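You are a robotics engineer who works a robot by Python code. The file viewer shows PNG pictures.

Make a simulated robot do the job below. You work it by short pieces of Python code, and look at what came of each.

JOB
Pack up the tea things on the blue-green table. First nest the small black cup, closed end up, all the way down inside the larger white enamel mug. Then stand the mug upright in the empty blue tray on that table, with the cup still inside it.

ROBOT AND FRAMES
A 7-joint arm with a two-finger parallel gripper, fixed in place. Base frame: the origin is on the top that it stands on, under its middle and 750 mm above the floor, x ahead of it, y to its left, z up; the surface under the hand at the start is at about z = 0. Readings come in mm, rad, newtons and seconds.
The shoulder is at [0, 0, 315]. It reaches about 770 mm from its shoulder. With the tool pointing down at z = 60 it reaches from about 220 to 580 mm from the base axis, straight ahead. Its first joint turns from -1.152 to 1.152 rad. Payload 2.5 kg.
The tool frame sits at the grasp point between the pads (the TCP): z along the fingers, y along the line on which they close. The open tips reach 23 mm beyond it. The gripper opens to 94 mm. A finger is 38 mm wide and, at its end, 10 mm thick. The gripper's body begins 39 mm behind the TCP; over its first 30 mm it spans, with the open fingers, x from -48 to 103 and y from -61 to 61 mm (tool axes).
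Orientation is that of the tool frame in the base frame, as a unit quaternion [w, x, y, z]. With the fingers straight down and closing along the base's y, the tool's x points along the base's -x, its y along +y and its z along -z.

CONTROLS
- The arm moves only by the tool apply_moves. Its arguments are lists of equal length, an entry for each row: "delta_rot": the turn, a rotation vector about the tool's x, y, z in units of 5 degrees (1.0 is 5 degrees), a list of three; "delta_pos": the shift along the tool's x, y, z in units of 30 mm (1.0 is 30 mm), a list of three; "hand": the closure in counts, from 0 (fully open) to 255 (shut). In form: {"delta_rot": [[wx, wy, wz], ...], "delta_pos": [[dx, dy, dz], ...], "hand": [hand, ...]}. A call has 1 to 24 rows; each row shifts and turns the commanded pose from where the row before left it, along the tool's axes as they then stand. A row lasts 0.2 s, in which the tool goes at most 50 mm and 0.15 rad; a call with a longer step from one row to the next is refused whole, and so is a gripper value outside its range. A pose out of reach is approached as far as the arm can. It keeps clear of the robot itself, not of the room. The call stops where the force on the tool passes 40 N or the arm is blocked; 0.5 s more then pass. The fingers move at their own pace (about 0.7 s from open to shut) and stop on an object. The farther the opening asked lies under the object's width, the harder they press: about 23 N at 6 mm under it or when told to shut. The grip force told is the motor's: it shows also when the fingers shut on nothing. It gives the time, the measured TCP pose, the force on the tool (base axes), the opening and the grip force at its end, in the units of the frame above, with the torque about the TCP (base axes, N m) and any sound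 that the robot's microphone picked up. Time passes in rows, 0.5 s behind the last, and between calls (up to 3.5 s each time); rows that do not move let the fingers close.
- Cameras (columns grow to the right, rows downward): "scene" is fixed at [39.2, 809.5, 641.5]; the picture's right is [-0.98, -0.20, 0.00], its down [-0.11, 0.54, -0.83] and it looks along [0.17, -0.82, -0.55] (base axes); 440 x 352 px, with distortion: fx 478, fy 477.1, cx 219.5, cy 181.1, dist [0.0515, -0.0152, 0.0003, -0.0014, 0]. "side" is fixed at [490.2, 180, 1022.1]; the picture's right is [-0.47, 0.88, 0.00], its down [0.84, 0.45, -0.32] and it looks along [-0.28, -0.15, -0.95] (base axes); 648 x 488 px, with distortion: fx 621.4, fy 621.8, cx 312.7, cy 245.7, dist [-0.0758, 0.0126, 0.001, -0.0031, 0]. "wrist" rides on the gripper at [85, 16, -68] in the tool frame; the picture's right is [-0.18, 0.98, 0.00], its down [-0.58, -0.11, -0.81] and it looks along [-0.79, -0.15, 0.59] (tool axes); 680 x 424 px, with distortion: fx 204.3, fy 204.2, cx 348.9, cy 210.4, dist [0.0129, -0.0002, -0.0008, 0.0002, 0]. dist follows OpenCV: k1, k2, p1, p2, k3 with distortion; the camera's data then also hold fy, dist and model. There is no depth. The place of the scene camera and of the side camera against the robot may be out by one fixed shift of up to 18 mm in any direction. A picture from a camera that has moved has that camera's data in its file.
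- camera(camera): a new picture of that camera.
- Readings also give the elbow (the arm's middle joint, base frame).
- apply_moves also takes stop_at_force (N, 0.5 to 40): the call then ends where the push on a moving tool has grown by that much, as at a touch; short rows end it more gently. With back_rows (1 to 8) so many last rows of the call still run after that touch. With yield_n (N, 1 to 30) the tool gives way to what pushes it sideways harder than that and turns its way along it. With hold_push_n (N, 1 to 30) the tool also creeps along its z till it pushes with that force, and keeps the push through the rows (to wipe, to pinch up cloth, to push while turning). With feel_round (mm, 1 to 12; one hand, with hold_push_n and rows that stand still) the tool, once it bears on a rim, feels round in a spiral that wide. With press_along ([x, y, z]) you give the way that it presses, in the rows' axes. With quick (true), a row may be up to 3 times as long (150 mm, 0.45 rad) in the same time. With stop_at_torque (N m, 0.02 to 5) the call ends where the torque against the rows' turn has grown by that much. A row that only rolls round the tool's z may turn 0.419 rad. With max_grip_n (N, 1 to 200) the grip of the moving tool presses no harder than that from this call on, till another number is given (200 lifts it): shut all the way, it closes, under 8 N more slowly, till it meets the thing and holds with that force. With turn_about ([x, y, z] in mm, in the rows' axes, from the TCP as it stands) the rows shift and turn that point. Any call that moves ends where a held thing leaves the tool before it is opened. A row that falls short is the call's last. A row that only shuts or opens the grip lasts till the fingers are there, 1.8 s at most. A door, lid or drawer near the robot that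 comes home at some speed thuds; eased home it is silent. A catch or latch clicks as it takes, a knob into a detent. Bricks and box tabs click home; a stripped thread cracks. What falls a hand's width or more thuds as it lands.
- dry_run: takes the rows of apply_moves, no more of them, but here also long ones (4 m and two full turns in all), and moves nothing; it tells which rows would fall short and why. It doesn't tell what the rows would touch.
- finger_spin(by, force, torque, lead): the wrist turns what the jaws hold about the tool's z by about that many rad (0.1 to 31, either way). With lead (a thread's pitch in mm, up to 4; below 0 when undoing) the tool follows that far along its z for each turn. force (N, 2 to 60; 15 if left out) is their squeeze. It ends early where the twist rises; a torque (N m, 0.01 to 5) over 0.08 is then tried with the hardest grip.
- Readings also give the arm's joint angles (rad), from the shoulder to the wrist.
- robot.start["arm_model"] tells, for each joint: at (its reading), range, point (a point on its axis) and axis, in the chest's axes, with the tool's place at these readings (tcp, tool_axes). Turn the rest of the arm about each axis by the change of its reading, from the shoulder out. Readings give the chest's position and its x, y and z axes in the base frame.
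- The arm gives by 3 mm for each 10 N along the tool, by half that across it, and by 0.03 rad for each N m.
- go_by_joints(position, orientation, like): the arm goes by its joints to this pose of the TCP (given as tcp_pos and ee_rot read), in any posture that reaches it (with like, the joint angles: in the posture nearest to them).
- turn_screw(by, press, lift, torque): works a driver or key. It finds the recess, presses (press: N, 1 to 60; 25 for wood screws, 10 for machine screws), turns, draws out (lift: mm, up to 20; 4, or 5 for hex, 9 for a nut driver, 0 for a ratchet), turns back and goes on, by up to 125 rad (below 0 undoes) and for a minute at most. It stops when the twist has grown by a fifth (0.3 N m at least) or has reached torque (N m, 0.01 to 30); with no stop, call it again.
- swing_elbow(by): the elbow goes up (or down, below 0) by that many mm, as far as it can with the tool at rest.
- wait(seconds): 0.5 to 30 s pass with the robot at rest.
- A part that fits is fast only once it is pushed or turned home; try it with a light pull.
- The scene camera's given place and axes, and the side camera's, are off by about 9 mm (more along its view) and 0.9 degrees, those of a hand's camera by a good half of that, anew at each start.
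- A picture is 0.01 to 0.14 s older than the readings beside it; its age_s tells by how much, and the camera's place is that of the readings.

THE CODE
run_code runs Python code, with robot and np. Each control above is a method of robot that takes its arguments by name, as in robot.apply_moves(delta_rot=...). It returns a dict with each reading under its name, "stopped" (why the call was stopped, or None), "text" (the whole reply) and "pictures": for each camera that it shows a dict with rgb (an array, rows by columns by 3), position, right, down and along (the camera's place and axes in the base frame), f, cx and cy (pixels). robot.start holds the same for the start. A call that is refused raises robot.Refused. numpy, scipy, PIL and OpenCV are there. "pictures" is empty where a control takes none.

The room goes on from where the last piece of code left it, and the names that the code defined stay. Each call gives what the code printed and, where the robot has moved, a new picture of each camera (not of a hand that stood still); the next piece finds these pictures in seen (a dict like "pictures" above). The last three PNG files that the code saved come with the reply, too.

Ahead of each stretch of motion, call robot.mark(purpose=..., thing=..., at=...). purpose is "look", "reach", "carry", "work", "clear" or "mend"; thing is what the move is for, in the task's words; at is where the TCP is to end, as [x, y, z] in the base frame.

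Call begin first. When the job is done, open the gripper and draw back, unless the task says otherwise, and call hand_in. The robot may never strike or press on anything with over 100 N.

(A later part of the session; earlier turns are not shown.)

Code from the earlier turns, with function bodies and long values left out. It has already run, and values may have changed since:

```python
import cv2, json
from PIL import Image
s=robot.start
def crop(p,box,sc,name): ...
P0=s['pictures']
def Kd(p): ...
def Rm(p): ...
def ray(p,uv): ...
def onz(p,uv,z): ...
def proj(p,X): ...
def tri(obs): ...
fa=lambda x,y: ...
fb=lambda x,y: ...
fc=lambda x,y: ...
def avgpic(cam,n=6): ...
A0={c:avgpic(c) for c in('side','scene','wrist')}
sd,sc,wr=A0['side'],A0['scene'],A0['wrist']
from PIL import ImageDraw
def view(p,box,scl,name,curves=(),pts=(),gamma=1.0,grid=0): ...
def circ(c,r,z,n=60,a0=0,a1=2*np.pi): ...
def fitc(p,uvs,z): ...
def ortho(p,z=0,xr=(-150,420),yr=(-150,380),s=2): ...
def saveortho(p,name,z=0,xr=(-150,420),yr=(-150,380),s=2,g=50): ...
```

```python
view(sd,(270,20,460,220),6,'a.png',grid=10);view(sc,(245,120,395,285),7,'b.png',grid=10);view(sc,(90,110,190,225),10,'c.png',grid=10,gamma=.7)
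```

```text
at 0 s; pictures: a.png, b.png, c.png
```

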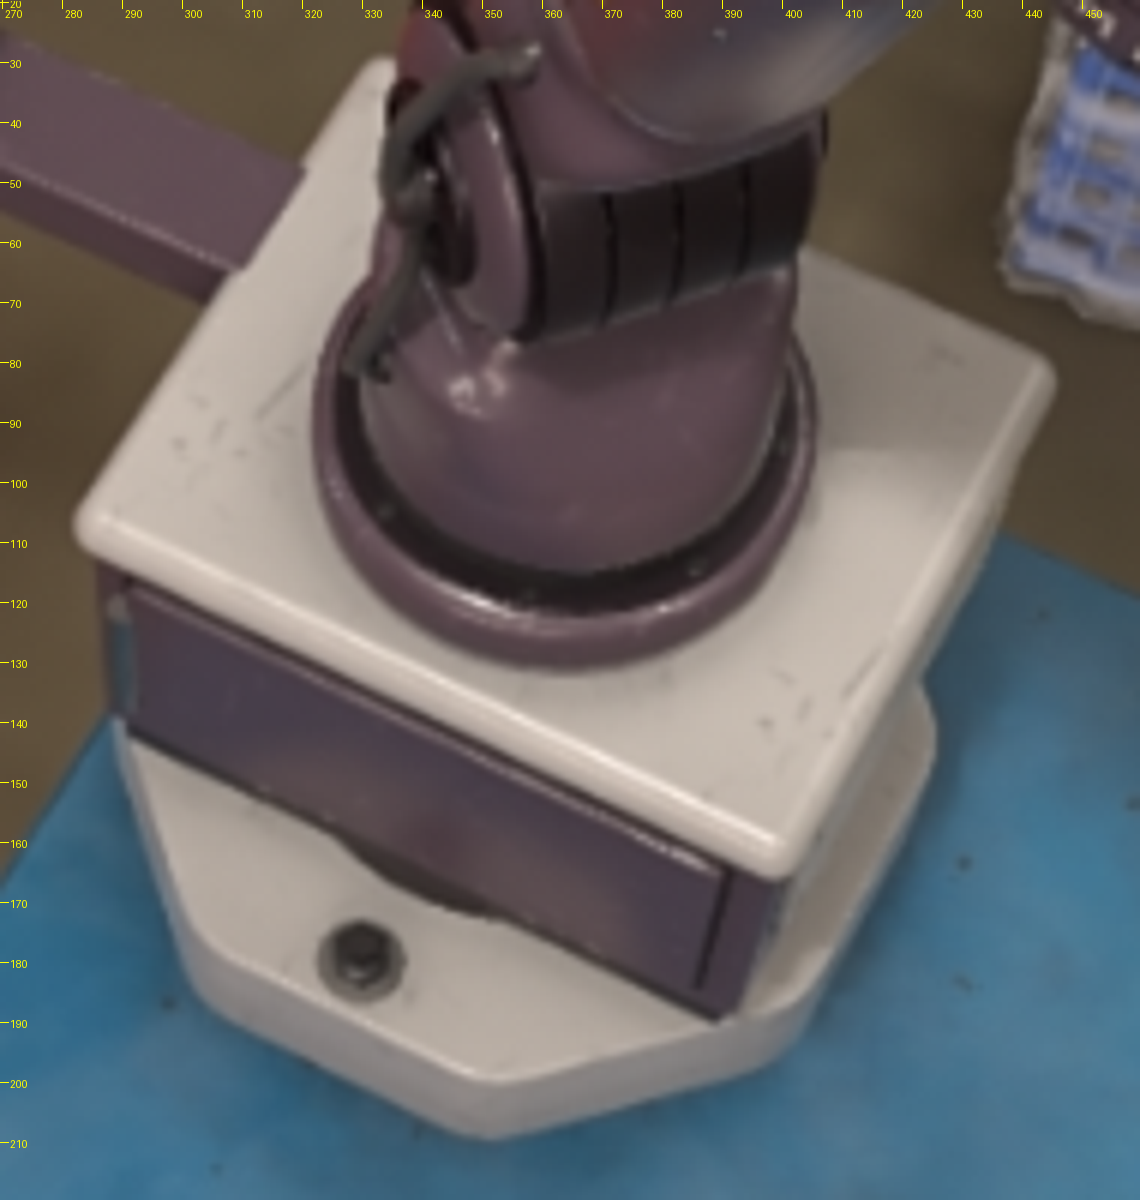

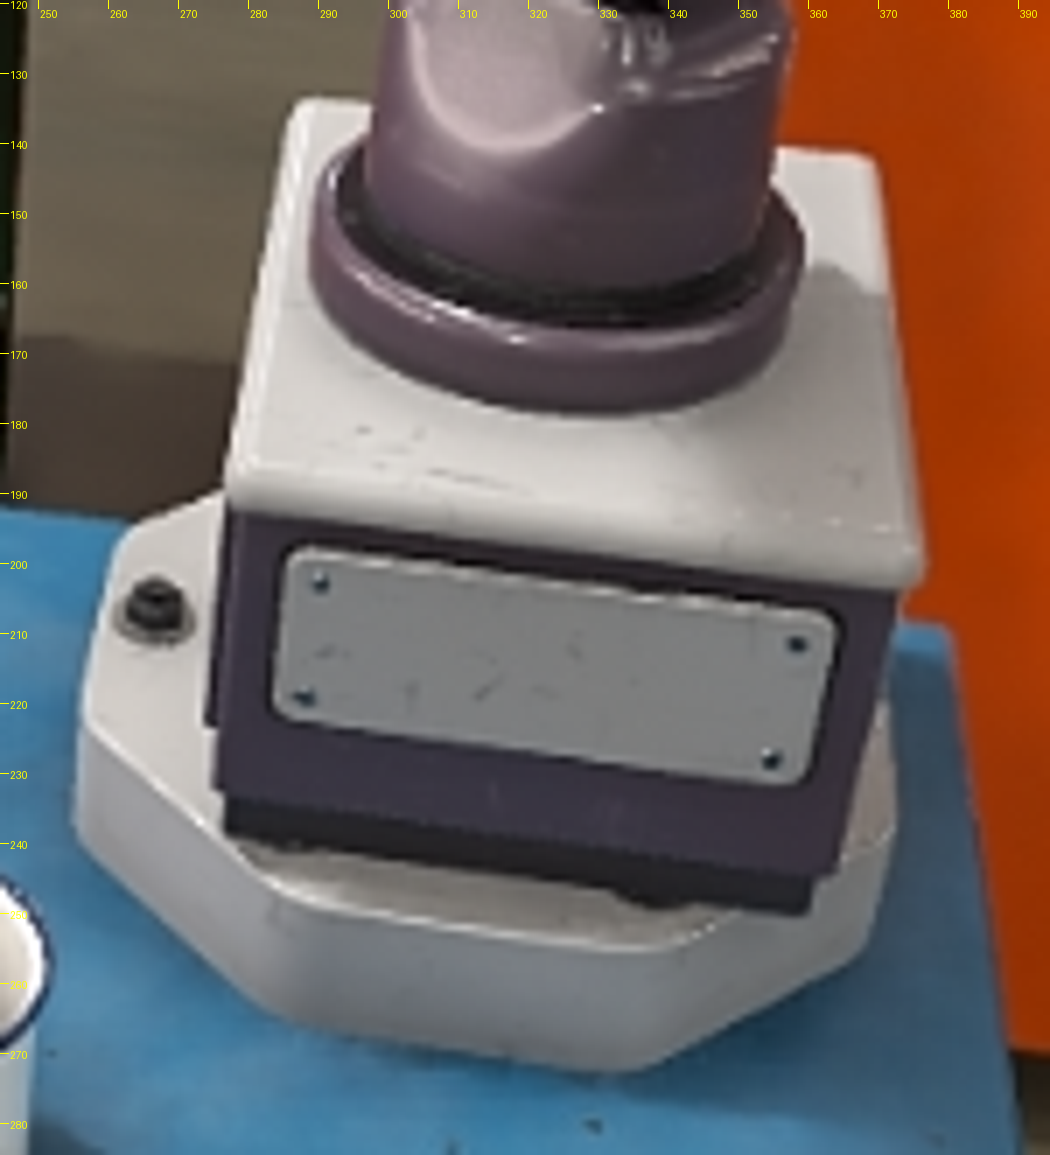

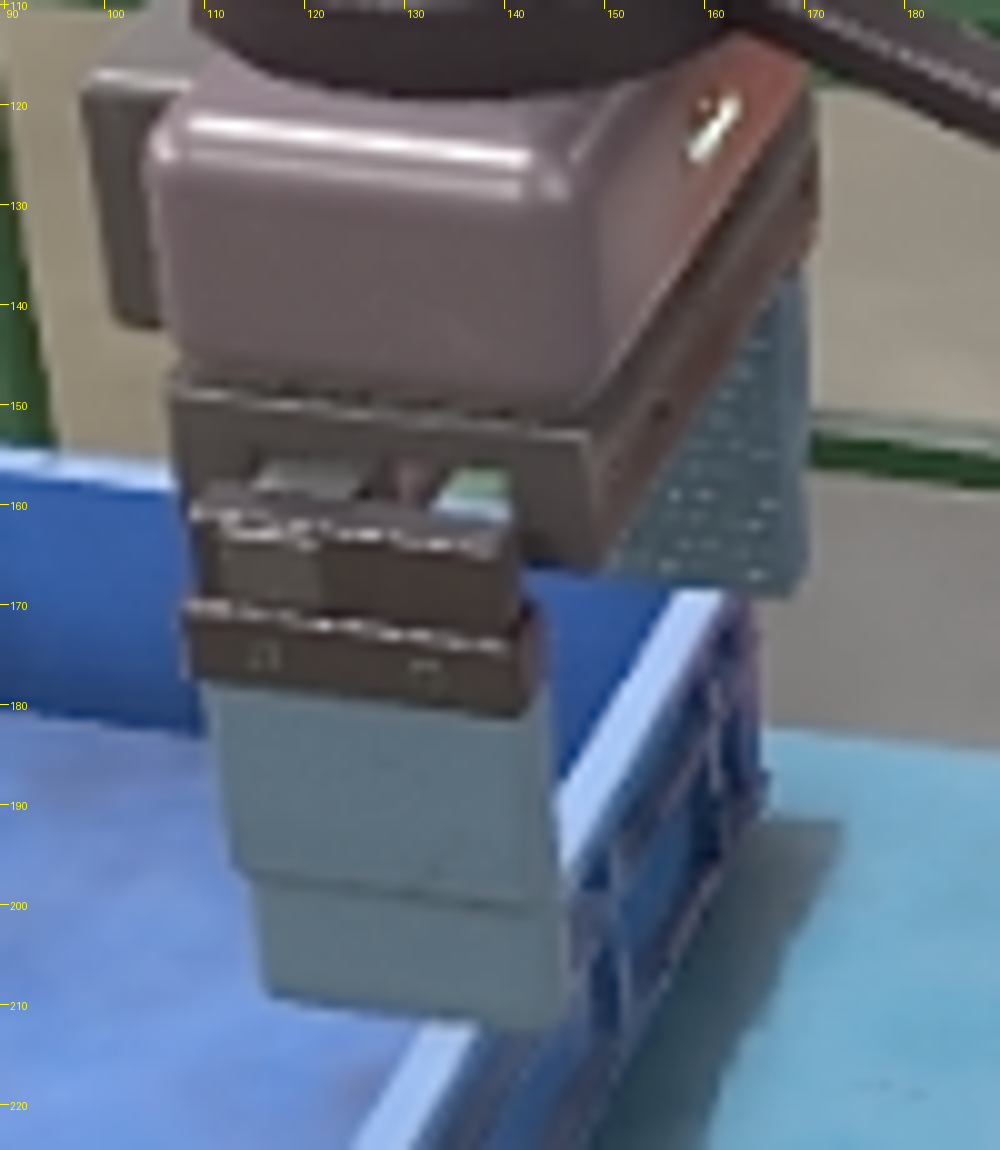

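```python
view(sd,(385,215,480,305),12,'a.png',grid=10);view(sc,(190,230,265,315),13,'b.png',grid=10);view(wr,(180,110,610,290),4,'c.png',grid=10,gamma=.6)
```

```text
at 0 s; pictures: a.png, b.png, c.png
```

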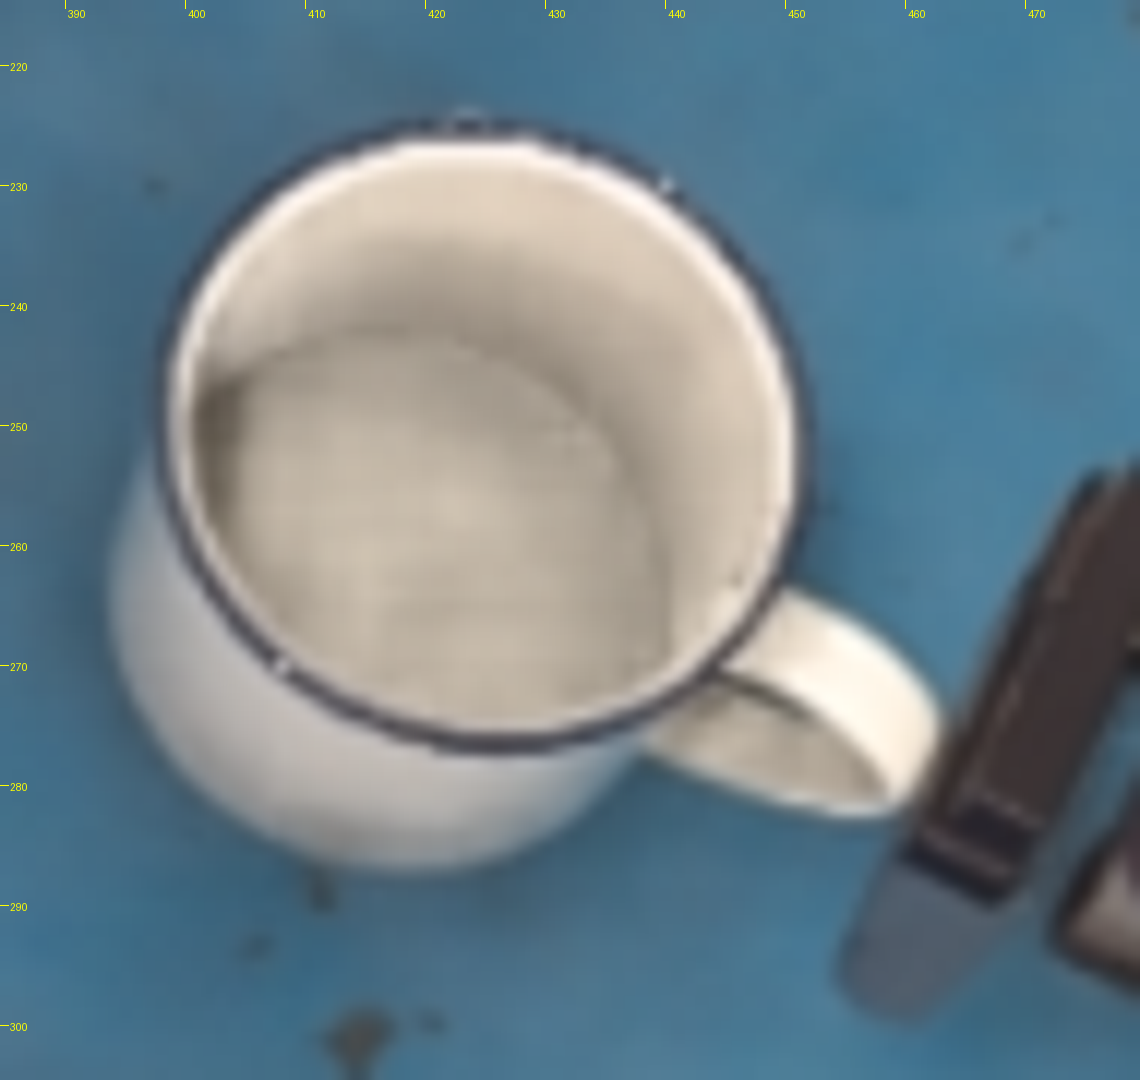

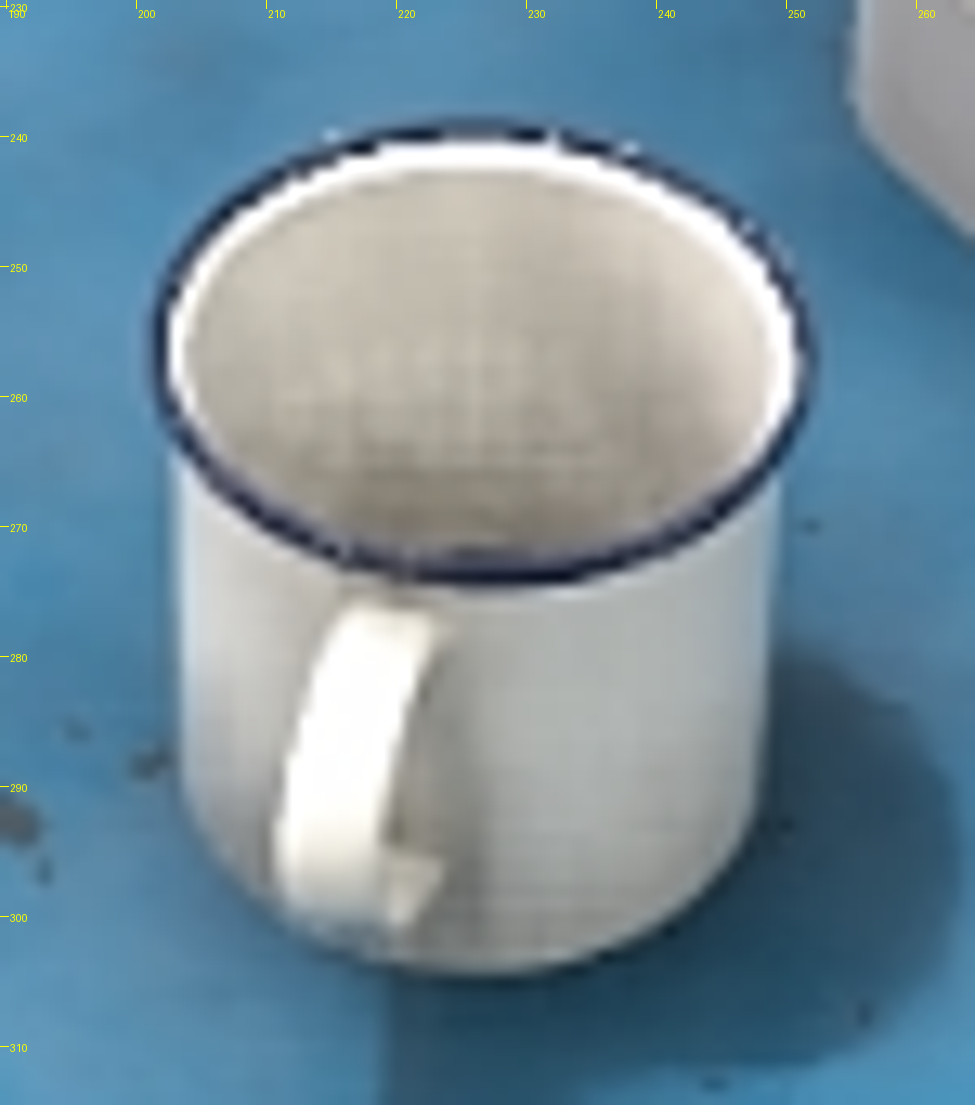

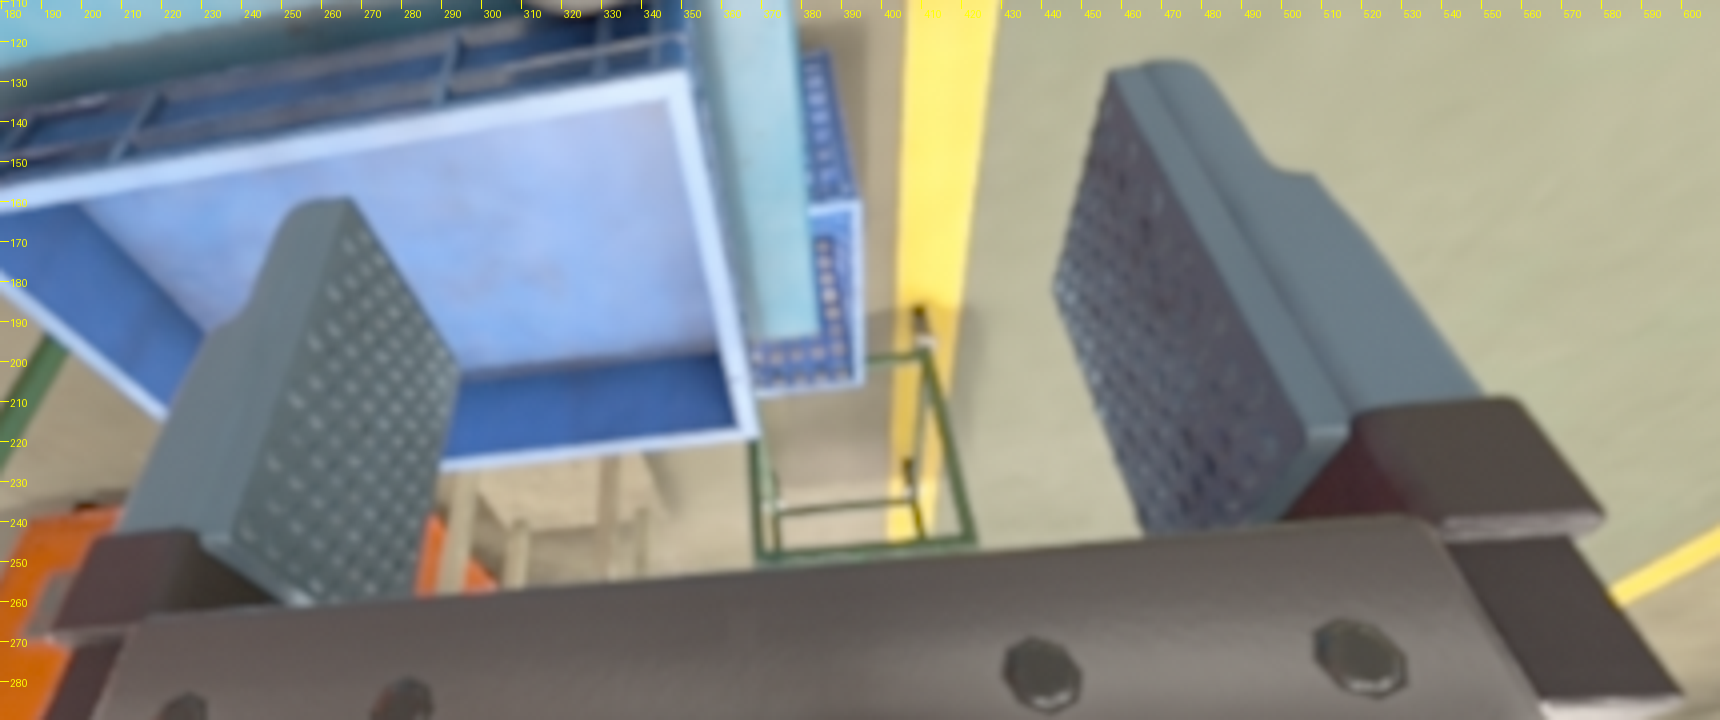

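```python
from scipy.spatial.transform import Rotation as Rot
from scipy.optimize import least_squares
from scipy import ndimage as ndi
def q2R(q): return Rot.from_quat([q[1],q[2],q[3],q[0]]).as_matrix()
def o2w(x,y): return np.array([y/2-150,x/2-150,0.])
def spotc(p,W,rad=7):
    c=np.array(W[:2],float)
    for it in range(3):
        xr=(c[0]-16,c[0]+16.01);yr=(c[1]-16,c[1]+16.01)
        o=ortho(p,0,xr,yr,2); m=(o[...,0]-o[...,2])/(o[...,0]+o[...,2]+1)
        xs=np.arange(xr[0],xr[1],.5);ys=np.arange(yr[0],yr[1],.5);Y,X=np.meshgrid(ys,xs)
        rr=np.hypot(X-c[0],Y-c[1]); m=ndi.gaussian_filter(m,2); m=m-np.median(m[(rr<rad+5)&(rr>rad)])
        m[rr>rad]=0; m=np.clip(m-0.3*m.max(),0,None)
        c=np.array([(m*X).sum(),(m*Y).sum()])/m.sum()
    return proj(p,[c[0],c[1],0])[0],c
SP={'s0':((735,692),(760,728),(755,706),10),'s1':((600,750),(627,787),(621,765),12),'s2':((729,739),(753,773),(749,752),5),
's3':((326,652),(358,690),(347,668),9),'s4':((465,661),None,(486,677),5),'s5':((76,698),(112,738),(97,717),4),'s6':((499,776),(528,812),(521,790),4),
's8':((817,299),(840,337),None,9),'s9':((897,310),(920,347),None,3),'s10':((566,200),(595,241),None,5),'s11':((642,113),(670,155),None,6),'s12':((600,273),(627,313),None,6),
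's13':((807,184),(832,223),None,8),'s14':((790,127),(815,169),None,7),'s15':((923,824),(945,856),None,4)}
PIC={'sd0':sd,'sc0':sc,'wr0':wr}
POSE={'0':(np.array(s['tcp_pos']),q2R(s['ee_rot']))}
OBS=[]  # (view,name,uv,sigma)
for n,v in SP.items():
    for k,q in zip(('sd0','sc0','wr0'),v[:3]):
        if q is None: continue
        uv,c=spotc(PIC[k],o2w(*q),v[3]); OBS.append((k,n,uv,.4))
        if np.linalg.norm(c-o2w(*q)[:2])>1.5: print('moved',n,k,c-o2w(*q)[:2])
z=lambda box,scl:(lambda x,y:np.array([box[0]+(x+.5)/scl-.5,box[1]+(y+.5)/scl-.5]))
g2=z((0,0),2);g3=z((0,0),3);gw=z((180,110),4);gs=z((270,20),6);gc=z((245,120),7);gf=z((90,110),10)
OBS+=[('sd0','tA',g2(844,774),.7),('sc0','tA',g3(303,833),.7),('wr0','tA',gw(688,68),.7),
('sd0','tB',g2(423,549),.7),('sc0','tB',gf(725,591),1),('wr0','tB',g2(311,324),.7),
('sd0','tC',g2(239,850),.7),('sc0','tC',g3(171,452),.7),
('sd0','bolt',gs(361,962),.5),('sc0','bolt',gc(155,620),.7)]
RING=[('sd0',gs(*q)) for q in[(380,600),(470,655),(570,674),(680,655),(760,600)]]+[('sc0',gc(*q)) for q in[(330,320),(400,368),(500,403),(600,414),(700,402),(770,365)]]
FING=[('wr0','0',(1,-1,0),gw(351,198),94),('wr0','0',(-1,-1,0),gw(461,366),94),('wr0','0',(1,1,0),gw(1108,71),94),('wr0','0',(-1,1,0),gw(1052,290),94),
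('sc0','0',(1,-1,0),gf(797,600),94)]
R0=POSE['0'][1]
HE_t=R0.T@(wr['position']-POSE['0'][0]); HE_R=Rm(wr)@R0
print(HE_t)
def fproj(p,X):
    Xc=(np.atleast_2d(X)-p['position'])@np.array([p['right'],p['down'],p['along']]).T
    x=Xc[:,0]/Xc[:,2];y=Xc[:,1]/Xc[:,2];r2=x*x+y*y;k1,k2,p1,p2,k3=p['dist'];f=1+k1*r2+k2*r2*r2
    return np.c_[p['f']*(x*f+2*p1*x*y+p2*(r2+2*x*x))+p['cx'],p['fy']*(y*f+p1*(r2+2*y*y)+2*p2*x*y)+p['cy']]
def toolpose(v,k):
    t,R=POSE[k]; e=v.get('pose'+k,np.zeros(6)); return t+e[:3],Rot.from_rotvec(e[3:]*1e-3).as_matrix()@R
def cam(v,k):
    p=dict(PIC[k])
    if k[:2]=='wr':
        t,R=toolpose(v,k[2:]);e=v['wr'];Rc=Rot.from_rotvec(e[3:]*1e-3).as_matrix()@HE_R@R.T;pos=t+R@(HE_t+e[:3])
    else:
        e=v[k[:2]];Rc=Rot.from_rotvec(e[3:]*1e-3).as_matrix()@Rm(p);pos=p['position']+e[:3]
    p['position']=pos;p['right'],p['down'],p['along']=Rc;return p
V={'sd':np.zeros(6),'sc':np.zeros(6),'wr':np.zeros(6),'pose0':np.zeros(6),'ring':np.array([66.,175]),'fing':np.array([19.,23,0])}
for n,v in SP.items(): V[n]=o2w(*v[0])[:2]+[8,6]
for n in('tA','tB','tC','bolt'): V[n]=tri([(PIC[k],uv) for k,m,uv,_ in OBS if m==n])[0]
EXTRA=[]
def resid(v):
    C={k:cam(v,k) for k in PIC};r={}
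    r['prior']=np.r_[v['sd'][:3]/12,v['sd'][3:]/12,v['sc'][:3]/12,v['sc'][3:]/12,v['wr'][:3]/4,v['wr'][3:]/7,(v['fing']-[19,23,0])/[1.5,.7,.5],v['bolt'][1]/.5]
    r['pose']=np.concatenate([np.r_[v['pose'+k][:3]/.4,v['pose'+k][3:]/2] for k in POSE])
    for k,n,uv,sg in OBS:
        X=v[n] if len(v[n])==3 else np.r_[v[n],0]
        r[k+n]=(fproj(C[k],X)[0]-uv)/sg
    r['ring']=np.array([(np.linalg.norm(onz(C[k],uv,v['ring'][1])[:2])-v['ring'][0])/.8 for k,uv in RING])
    for i,(k,pk,sg,uv,w) in enumerate(FING):
        t,R=toolpose(v,pk);X=t+R@np.array([sg[0]*v['fing'][0],sg[1]*(w/2+v['fing'][2]+sg[2]),v['fing'][1]]);r['f%d'%i+k]=(fproj(C[k],X)[0]-uv)/.8
    for f in EXTRA: r.update(f(v,C))
    return r
def solve(V,show=True):
    ks=list(V);ix=np.cumsum([0]+[len(V[k]) for k in ks]);un=lambda x:{k:x[ix[i]:ix[i+1]] for i,k in enumerate(ks)}
    o=least_squares(lambda x:np.concatenate(list(resid(un(x)).values())),np.concatenate([V[k] for k in ks]),loss='soft_l1',f_scale=1.5,max_nfev=40)
    v=un(o.x);sg=un(np.sqrt(np.diag(np.linalg.pinv(o.jac.T@o.jac))))
    if show:
        for k in ks:
            if not(k[0]=='s' and k[1].isdigit()): print(k,v[k],'+-',sg[k])
        print('big',{k:(r if len(r)<5 else round(float(np.sqrt((r**2).mean())),2)) for k,r in resid(v).items() if np.abs(r).max()>2}, 'cost',o.cost,len(o.fun))
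    return v
V=solve(V)
```

```text
moved s2 sc0 [1.7  0.35]
moved s5 sd0 [ 3.64 -2.12]
moved s5 sc0 [ 2.56 -5.77]
moved s5 wr0 [ 2.02 -6.78]
moved s6 sd0 [2.78 0.61]
moved s6 sc0 [-0.64  2.7 ]
moved s13 sc0 [-0.52 -2.41]
moved s14 sc0 [-1.04 -1.29]
moved s15 sd0 [ 0.84 -1.9 ]
moved s15 sc0 [ 1.36 -2.13]
[ 86.4  17.5 -67.2]
sd [11.53  0.6  -1.05  2.51 -1.76  8.24] +- [4.38 5.77 3.55 5.12 5.11 3.27]
sc [ 2.02  0.94  4.56 -3.69 -9.04  9.54] +- [3.39 2.71 3.06 3.54 3.8  3.2 ]
wr [-5.42 -9.5   3.04  2.09 -1.09 -3.4 ] +- [1.15 0.58 1.14 4.64 4.03 2.77]
pose0 [-0.04 -0.05  0.04  0.02 -0.12  0.4 ] +- [0.39 0.4  0.4  1.89 1.95 1.92]
ring [ 66.47 179.6 ] +- [1.01 1.39]
fing [18.38 22.79  0.44] +- [0.36 0.68 0.52]
tA [342.15 285.19  73.12] +- [1.53 1.23 1.54]
tB [345.71 -83.56  70.93] +- [1.42 1.87 2.26]
tC [607.65 -81.15  77.09] +- [2.02 2.59 3.01]
bolt [99.86 -0.29 47.74] +- [1.24 0.53 2.08]
big {'prior': 0.76, 'sd0s5': array([-0.95, -2.51]), 'sc0s5': array([-0.52,  2.07]), 'sd0s6': array([ 1.4 , -2.81]), 'sc0tB': array([ 2.77, -3.81])} cost 35.183247177778426 141
at 0 s; pictures: none, as the robot has not moved
```

```python
OBS=[o for o in OBS if o[1] not in('s5','s6','s15') and (o[0],o[1])!=('sc0','tB')]
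for n in('s5','s6','s15'):
    for k,q in zip(('sd0','sc0','wr0'),SP[n][:3]):
        if q is not None: OBS.append((k,n,proj(PIC[k],o2w(*q))[0],.5))
V=solve(V)
C={k:cam(V,k) for k in PIC}
for nm,p in(('given',wr),('fit',C['wr0'])):
    for uv in[(449,582),(561,575),(881,556),(1040,549)]:
        o,d=ray(p,g2(*uv));o=R0.T@(o-POSE['0'][0]);d=R0.T@d
        print(nm,o+d*(25-o[0])/d[0])
ga=z((385,215),12);gb=z((190,230),13)
def edgepts(p,curve,center,mode,w=2.5,ch=None):
    im=np.asarray(p['rgb'],float);g=im.mean(2) if ch is None else ch(im);out=[]
    tg=np.gradient(curve,axis=0)
    for uv,t in zip(curve,tg):
        n=np.array([t[1],-t[0]]);n/=np.linalg.norm(n)
        if n@(uv-center)<0:n=-n
        ts=np.arange(-w,w+.01,.1);q=uv+ts[:,None]*n
        if q.min()<1 or q[:,0].max()>g.shape[1]-2 or q[:,1].max()>g.shape[0]-2: continue
        x0,y0=np.maximum(q.min(0).astype(int)-6,0);sub=g[y0:int(q[:,1].max())+7,x0:int(q[:,0].max())+7]
        pr=ndi.map_coordinates(sub,[q[:,1]-y0,q[:,0]-x0],order=3,mode='nearest');pr=ndi.gaussian_filter1d(pr,3,mode='nearest')
        sco={'dark':-pr,'up':np.gradient(pr),'down':-np.gradient(pr)}[mode];i=sco.argmax()
        if 2<i<len(ts)-3: out.append(q[i])
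    return np.array(out)
rim={}
for k,p,c in(('sd0',sd,(134.9,193.5)),('sc0',sc,(152.5,204.2))):
    cv=proj(p,circ(c,43.2,77,48));rim[k]=edgepts(p,cv,cv.mean(0),'dark',2)
for zz in(74,76,78,80):
    print(zz,[fitc(C[k],rim[k],zz) for k in rim])
print('mug base',fitc(C['sc0'],[fb(*q) for q in[(692,490),(850,596),(1004,490),(950,568)]],3),fitc(C['sd0'],[ga(*q) for q in[(125,510),(108,600),(135,715),(220,810),(400,876),(530,850)]],3))
for zz in(2,5,8): print('mug floor',zz,fitc(C['sd0'],[ga(*q) for q in[(260,365),(400,330),(500,352),(600,425),(655,520),(670,600)]],zz))
gd=z((285,30),11)
for zz in(58,61,64,67):
    print('cup top',zz,fitc(C['sd0'],[fa(*q) for q in[(285,708),(416,840),(290,968),(158,835)]],zz),fitc(C['sc0'],[fb(*q) for q in[(260,280),(400,375),(250,475),(114,385)]],zz),fitc(C['wr0'],[gd(*q) for q in[(370,415),(170,620),(608,690),(430,895),(540,500),(230,480)]],zz))
print('cup base',fitc(C['sc0'],[fb(*q) for q in[(121,570),(160,640),(255,670),(370,630),(420,545)]],0),fitc(C['sd0'],[fa(*q) for q in[(115,870),(150,965),(250,1008),(330,985),(140,795)]],0),fitc(C['wr0'],[gd(*q) for q in[(165,380),(225,215),(400,133),(580,215),(682,450)]],0))
```

```text
sd [ 9.87 -2.31 -3.33  3.72 -3.27  6.61] +- [4.29 5.75 3.53 5.06 5.16 3.32]
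sc [  5.29  -0.78   2.79  -3.75 -12.76   9.42] +- [3.42 2.56 2.97 3.32 3.84 3.23]
wr [-5.41 -8.74  3.22  3.14  4.23 -2.67] +- [1.17 0.59 1.14 4.68 4.11 2.75]
pose0 [-0.07  0.02  0.01 -0.18 -0.13 -0.01] +- [0.4  0.39 0.39 1.9  1.95 1.89]
ring [ 66.14 179.17] +- [0.98 1.39]
fing [18.39 22.89  0.47] +- [0.36 0.67 0.53]
tA [341.8  283.91  73.09] +- [1.51 1.26 1.54]
tB [343.87 -83.97  73.66] +- [1.29 1.88 2.16]
tC [605.81 -82.58  76.08] +- [2.   2.63 2.91]
bolt [99.48 -0.32 47.78] +- [1.25 0.55 2.08]
big {'prior': 0.76} cost 16.253938593978532 139
given [ 25.   -35.68 -48.43]
given [ 25.   -16.03 -48.43]
given [ 25.    32.15 -48.39]
given [ 25.    52.01 -48.6 ]
fit [ 25.   -40.23 -47.01]
fit [ 25.   -22.17 -47.02]
fit [ 25.    21.85 -47.  ]
fit [ 25.    39.89 -47.2 ]
74 [(array([145.58, 194.98]), np.float64(87.7), 0.27), (array([148.14, 190.11]), np.float64(88.3), 0.93)]
76 [(array([146.33, 194.95]), np.float64(87.5), 0.27), (array([147.78, 192.28]), np.float64(88.0), 0.93)]
78 [(array([147.08, 194.91]), np.float64(87.3), 0.27), (array([147.41, 194.45]), np.float64(87.7), 0.92)]
80 [(array([147.83, 194.87]), np.float64(87.1), 0.27), (array([147.05, 196.62]), np.float64(87.4), 0.92)]
mug base (array([147.34, 196.31]), np.float64(81.3), 0.16) (array([149.07, 195.71]), np.float64(80.4), 0.33)
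mug floor 2 (array([144.93, 196.25]), np.float64(76.0), 0.11)
mug floor 5 (array([145.98, 196.2 ]), np.float64(75.8), 0.11)
mug floor 8 (array([147.03, 196.14]), np.float64(75.6), 0.11)
cup top 58 (array([283.51, 251.08]), np.float64(67.5), 0.08) (array([285.87, 246.15]), np.float64(68.2), 0.51) (array([288.21, 248.09]), np.float64(57.3), 0.39)
cup top 61 (array([284.19, 250.85]), np.float64(67.3), 0.08) (array([284.64, 249.03]), np.float64(67.8), 0.5) (array([286.99, 248.72]), np.float64(56.7), 0.39)
cup top 64 (array([284.86, 250.62]), np.float64(67.1), 0.08) (array([283.4 , 251.91]), np.float64(67.5), 0.5) (array([285.77, 249.35]), np.float64(56.2), 0.38)
cup top 67 (array([285.54, 250.39]), np.float64(66.8), 0.08) (array([282.17, 254.79]), np.float64(67.1), 0.5) (array([284.55, 249.99]), np.float64(55.6), 0.38)
cup base (array([285.23, 250.15]), np.float64(74.4), 0.25) (array([285.31, 250.48]), np.float64(72.9), 0.29) (array([284.65, 249.32]), np.float64(73.9), 0.05)
at 0 s; pictures: none, as the robot has not moved
```

```python
RD=np.diag([-1.,1,-1])
def yawR(deg): return Rot.from_euler('z',deg,degrees=True).as_matrix()@RD
CMD=[np.array(s['tcp_pos'],float),q2R(s['ee_rot'])]
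def rows(poses,start=None):
    t,R=start or CMD;dp=[];dr=[]
    for t1,R1 in poses:
        dp.append((R.T@(np.array(t1)-t)/30).tolist());dr.append((Rot.from_matrix(R.T@R1).as_rotvec()/np.radians(5)).tolist());t,R=np.array(t1,float),R1
    return dict(delta_pos=dp,delta_rot=dr)
sm=lambda u:(lambda u:u*u*(3-2*u))(np.clip(u,0,1))
def line(t1,R1,n,start=None):
    t0,R0_=start or CMD;rv=Rot.from_matrix(R0_.T@R1).as_rotvec()
    return [(t0+(np.array(t1)-t0)*sm(i/n),R0_@Rot.from_rotvec(rv*sm(i/n)).as_matrix()) for i in range(1,n+1)]
def go(poses,hand,**kw):
    global last
    h=hand if isinstance(hand,list) else [hand]*len(poses)
    last=robot.apply_moves(**rows(poses),hand=h,**kw)
    if last['stopped']: CMD[:]=[np.array(last['tcp_pos'],float),q2R(last['ee_rot'])]
    else: CMD[:]=[np.array(poses[-1][0],float),poses[-1][1]]
    print(last['text']);return last
plan=[((285,250,115),yawR(0)),((285,250,75),yawR(0)),((285,250,175),yawR(0)),((147,195,175),yawR(-90)),((147,195,104),yawR(-90)),((147,195,70),yawR(-90)),((147,195,180),yawR(-90)),((460,110,180),yawR(-90)),((460,110,75),yawR(-90))]
print(robot.dry_run(**rows(plan),hand=[0]*len(plan))['text'])
robot.mark(purpose='reach',thing='small black cup',at=[285,250,75])
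t0=CMD[0].copy();n=9
ps=[(np.r_[t0[:2]+(np.array([285,250])-t0[:2])*sm(i/(n-1.5)),t0[2]+(112-t0[2])*sm(i/n)],RD) for i in range(1,n+1)]
r=go(ps,0)
```

```text
every row is in reach
time: 2.2
tcp_pos: [285.5, 250.4, 110.7]
ee_rot: [0.0, 0.0, 1.0, 0.0]
wrist_force: [0.0, -0.4, 0.3]
torque: [0.01, 0.01, 0.02]
width: 94.0
gripper_force: 0.1
joint angles: [-0.71, 0.679, 0.012, 1.958, -0.016, 0.504, 0.735]
elbow: [158.3, 135.2, 528.5]
joints allow a turn about the tool's z of: [2.793, -4.538]
chest position: [0.1, -0.5, 315.6]
chest axes: [[1.0, 0.0, 0.0], [0.0, 1.0, 0.0], [0.0, 0.0, 1.0]]
at 2 s; pictures: scene, wrist, side
```

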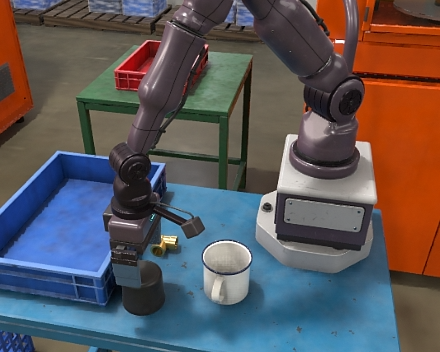

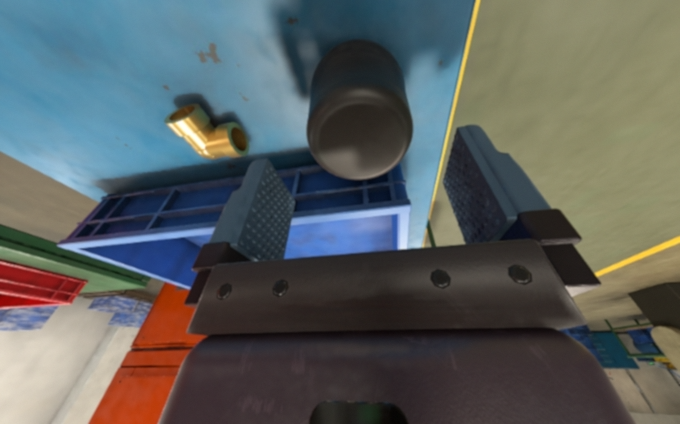

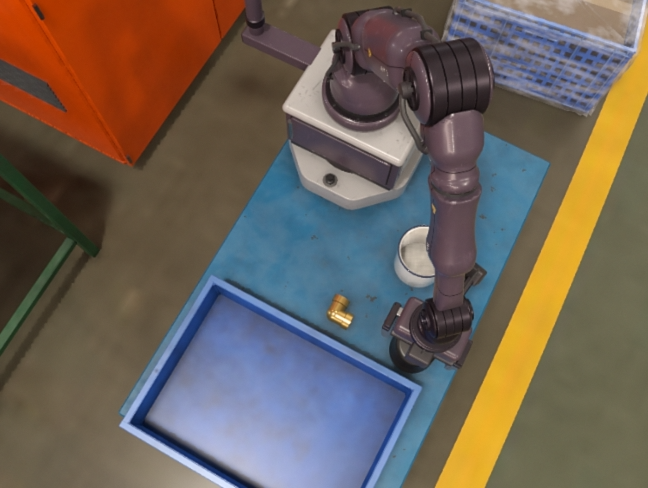

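```python
def snap(k,n=4):
    for c,a in(('wrist','wr'),('scene','sc'),('side','sd')): PIC[a+k]=avgpic(c,n)
    p=PIC['wr'+k];R=Rm(p).T@HE_R;t=p['position']-R@HE_t
    print('pose from cam',t,Rot.from_matrix(R@q2R(last['ee_rot']).T).as_rotvec()*1e3,'read',last['tcp_pos'],last['ee_rot'])
    POSE[k]=(np.array(last['tcp_pos'],float),R);V['pose'+k]=np.zeros(6)
snap('1')
C={k:cam(V,k) for k in PIC}
cupc=[circ((285,250),36.9,0),circ((285,250),33.7,60.5),circ((285,250),28,66.5)]
sp=[np.r_[V[n],0] for n in('s1','s2','s6','s15','s4','s3')]+[V['tA'],V['tB']]
view(C['wr1'],(290,25,430,195),6,'a.png',[proj(C['wr1'],c) for c in cupc],gamma=.6,grid=10)
view(C['wr1'],(0,0,500,270),3,'b.png',pts=proj(C['wr1'],sp))
def fingerpts(k,w=94):
    t,R=toolpose(V,k);return [t+R@np.array([a*18.4,b*(w/2+.45+c),22.9]) for a in(1,-1) for b in(1,-1) for c in(0,10)]
view(C['sc1'],(95,225,185,325),10,'c.png',[proj(C['sc1'],c) for c in cupc],pts=proj(C['sc1'],fingerpts('1')),gamma=.6)
```

```text
pose from cam [285.61 247.68 111.94] [-2.29 -0.03  0.34] read [285.5, 250.4, 110.7] [0.0, 0.0, 1.0, 0.0]
at 2 s; pictures: a.png, b.png, c.png
```

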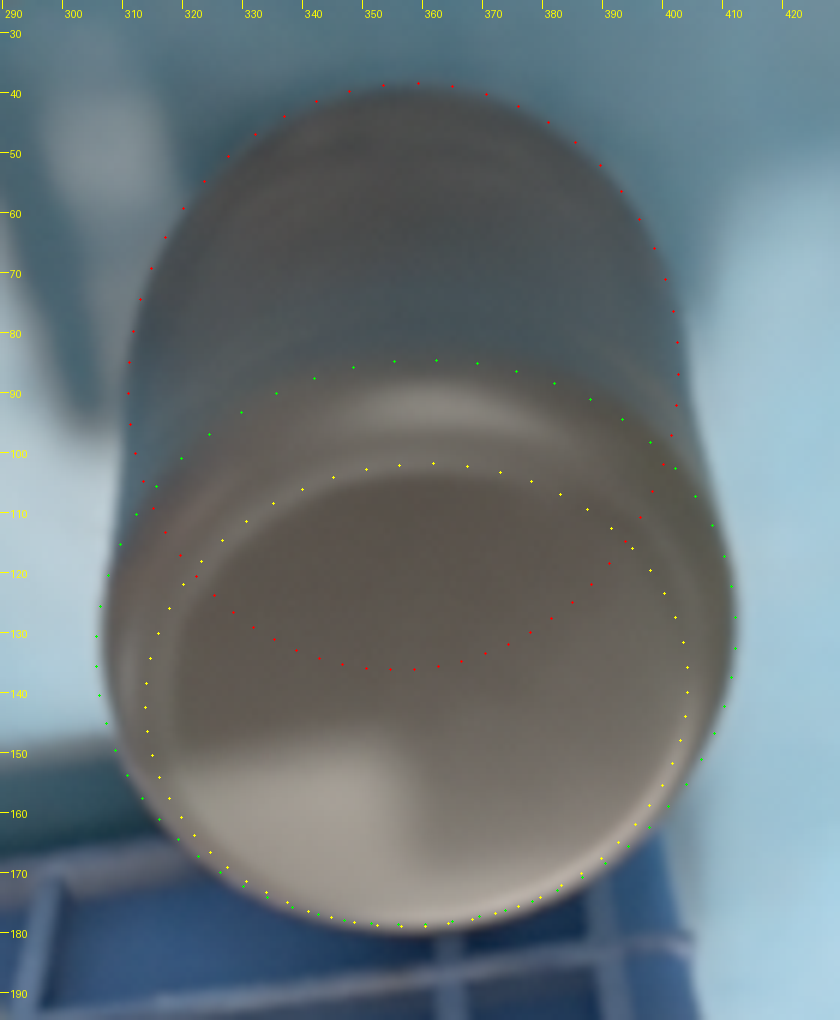

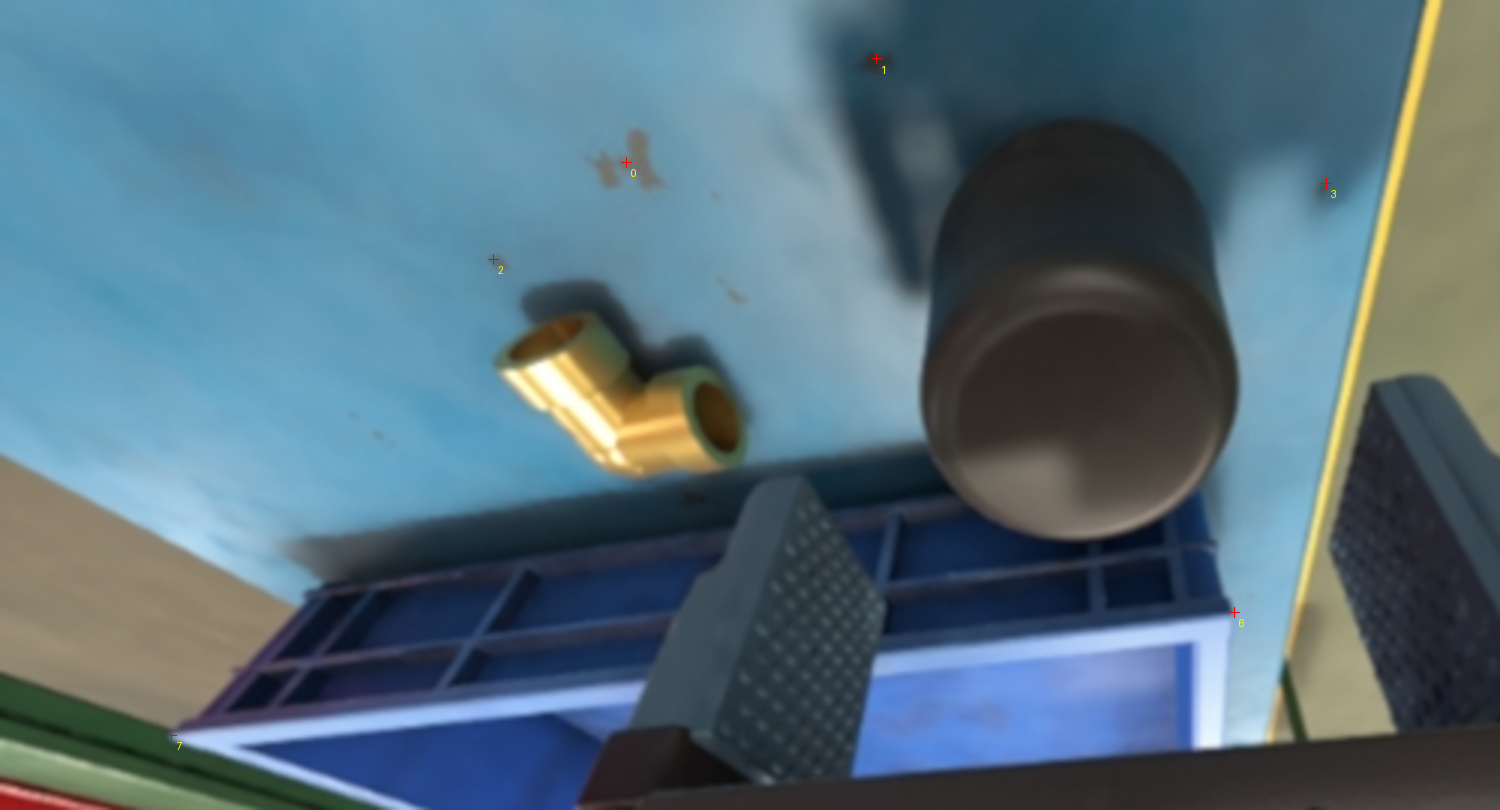

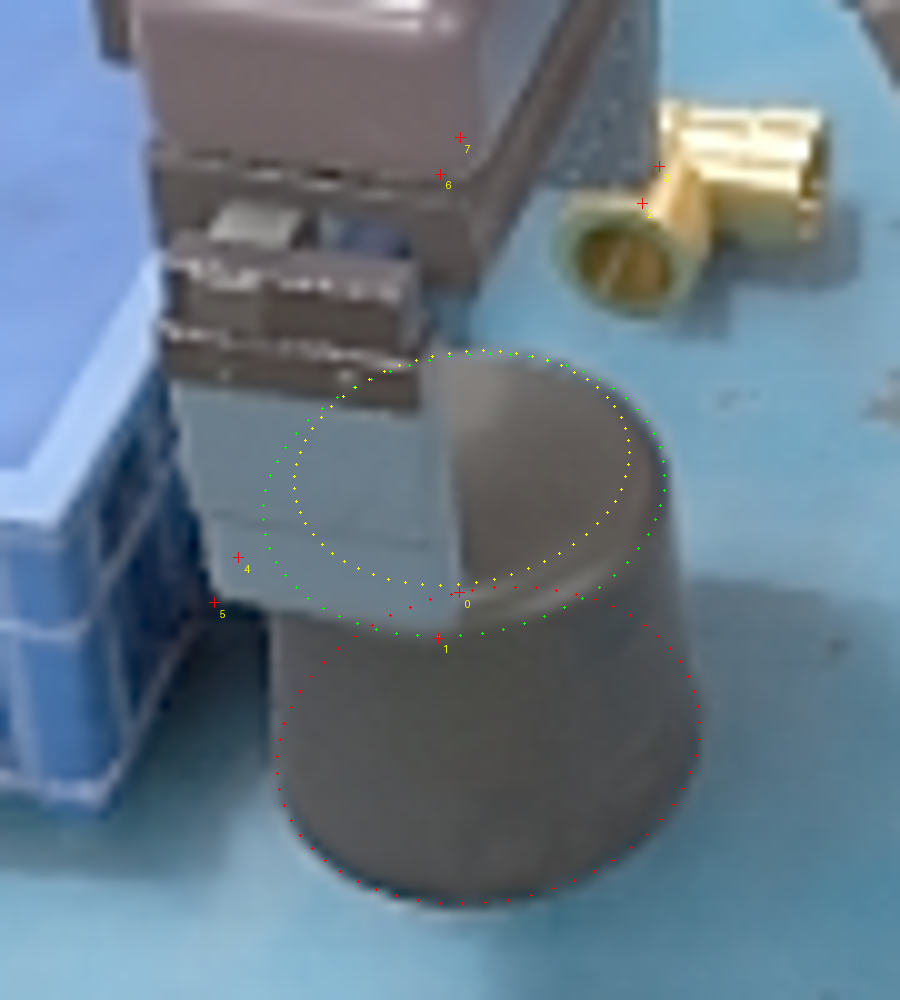

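```python
robot.mark(purpose='reach',thing='small black cup',at=[285,250,75.5])
ps=line((285,250,75.5),RD,4);ps+= [ps[-1]]*2
r=go(ps,[0]*5+[255],max_grip_n=18)
snap('2')
C={k:cam(V,k) for k in PIC}
view(C['wr2'],(260,50,480,260),5,'a.png',[proj(C['wr2'],c) for c in cupc],pts=proj(C['wr2'],fingerpts('2',r['width'])),gamma=.6,grid=10)
view(C['sc2'],(95,225,185,325),10,'c.png',[proj(C['sc2'],c) for c in cupc],pts=proj(C['sc2'],fingerpts('2',r['width'])),gamma=.6)
```

```text
time: 4.3
tcp_pos: [285.8, 250.1, 75.3]
ee_rot: [0.0, 0.0, 1.0, 0.0]
wrist_force: [0.2, -0.3, -0.1]
mean force: [-0.19, -0.28, -0.19]
torque: [0.01, -0.01, 0.0]
width: 72.8
gripper_force: 17.5
joint angles: [-0.709, 0.785, 0.01, 1.934, -0.017, 0.424, 0.731]
elbow: [174.3, 149.7, 512.6]
joints allow a turn about the tool's z of: [2.793, -4.712]
chest position: [0.1, -0.5, 315.6]
chest axes: [[1.0, 0.0, 0.0], [0.0, 1.0, 0.0], [0.0, 0.0, 1.0]]
pose from cam [287.18 248.84  75.56] [-2.13  0.9   2.13] read [285.8, 250.1, 75.3] [0.0, 0.0, 1.0, 0.0]
at 4 s; pictures: scene, wrist, side, a.png, c.png
```

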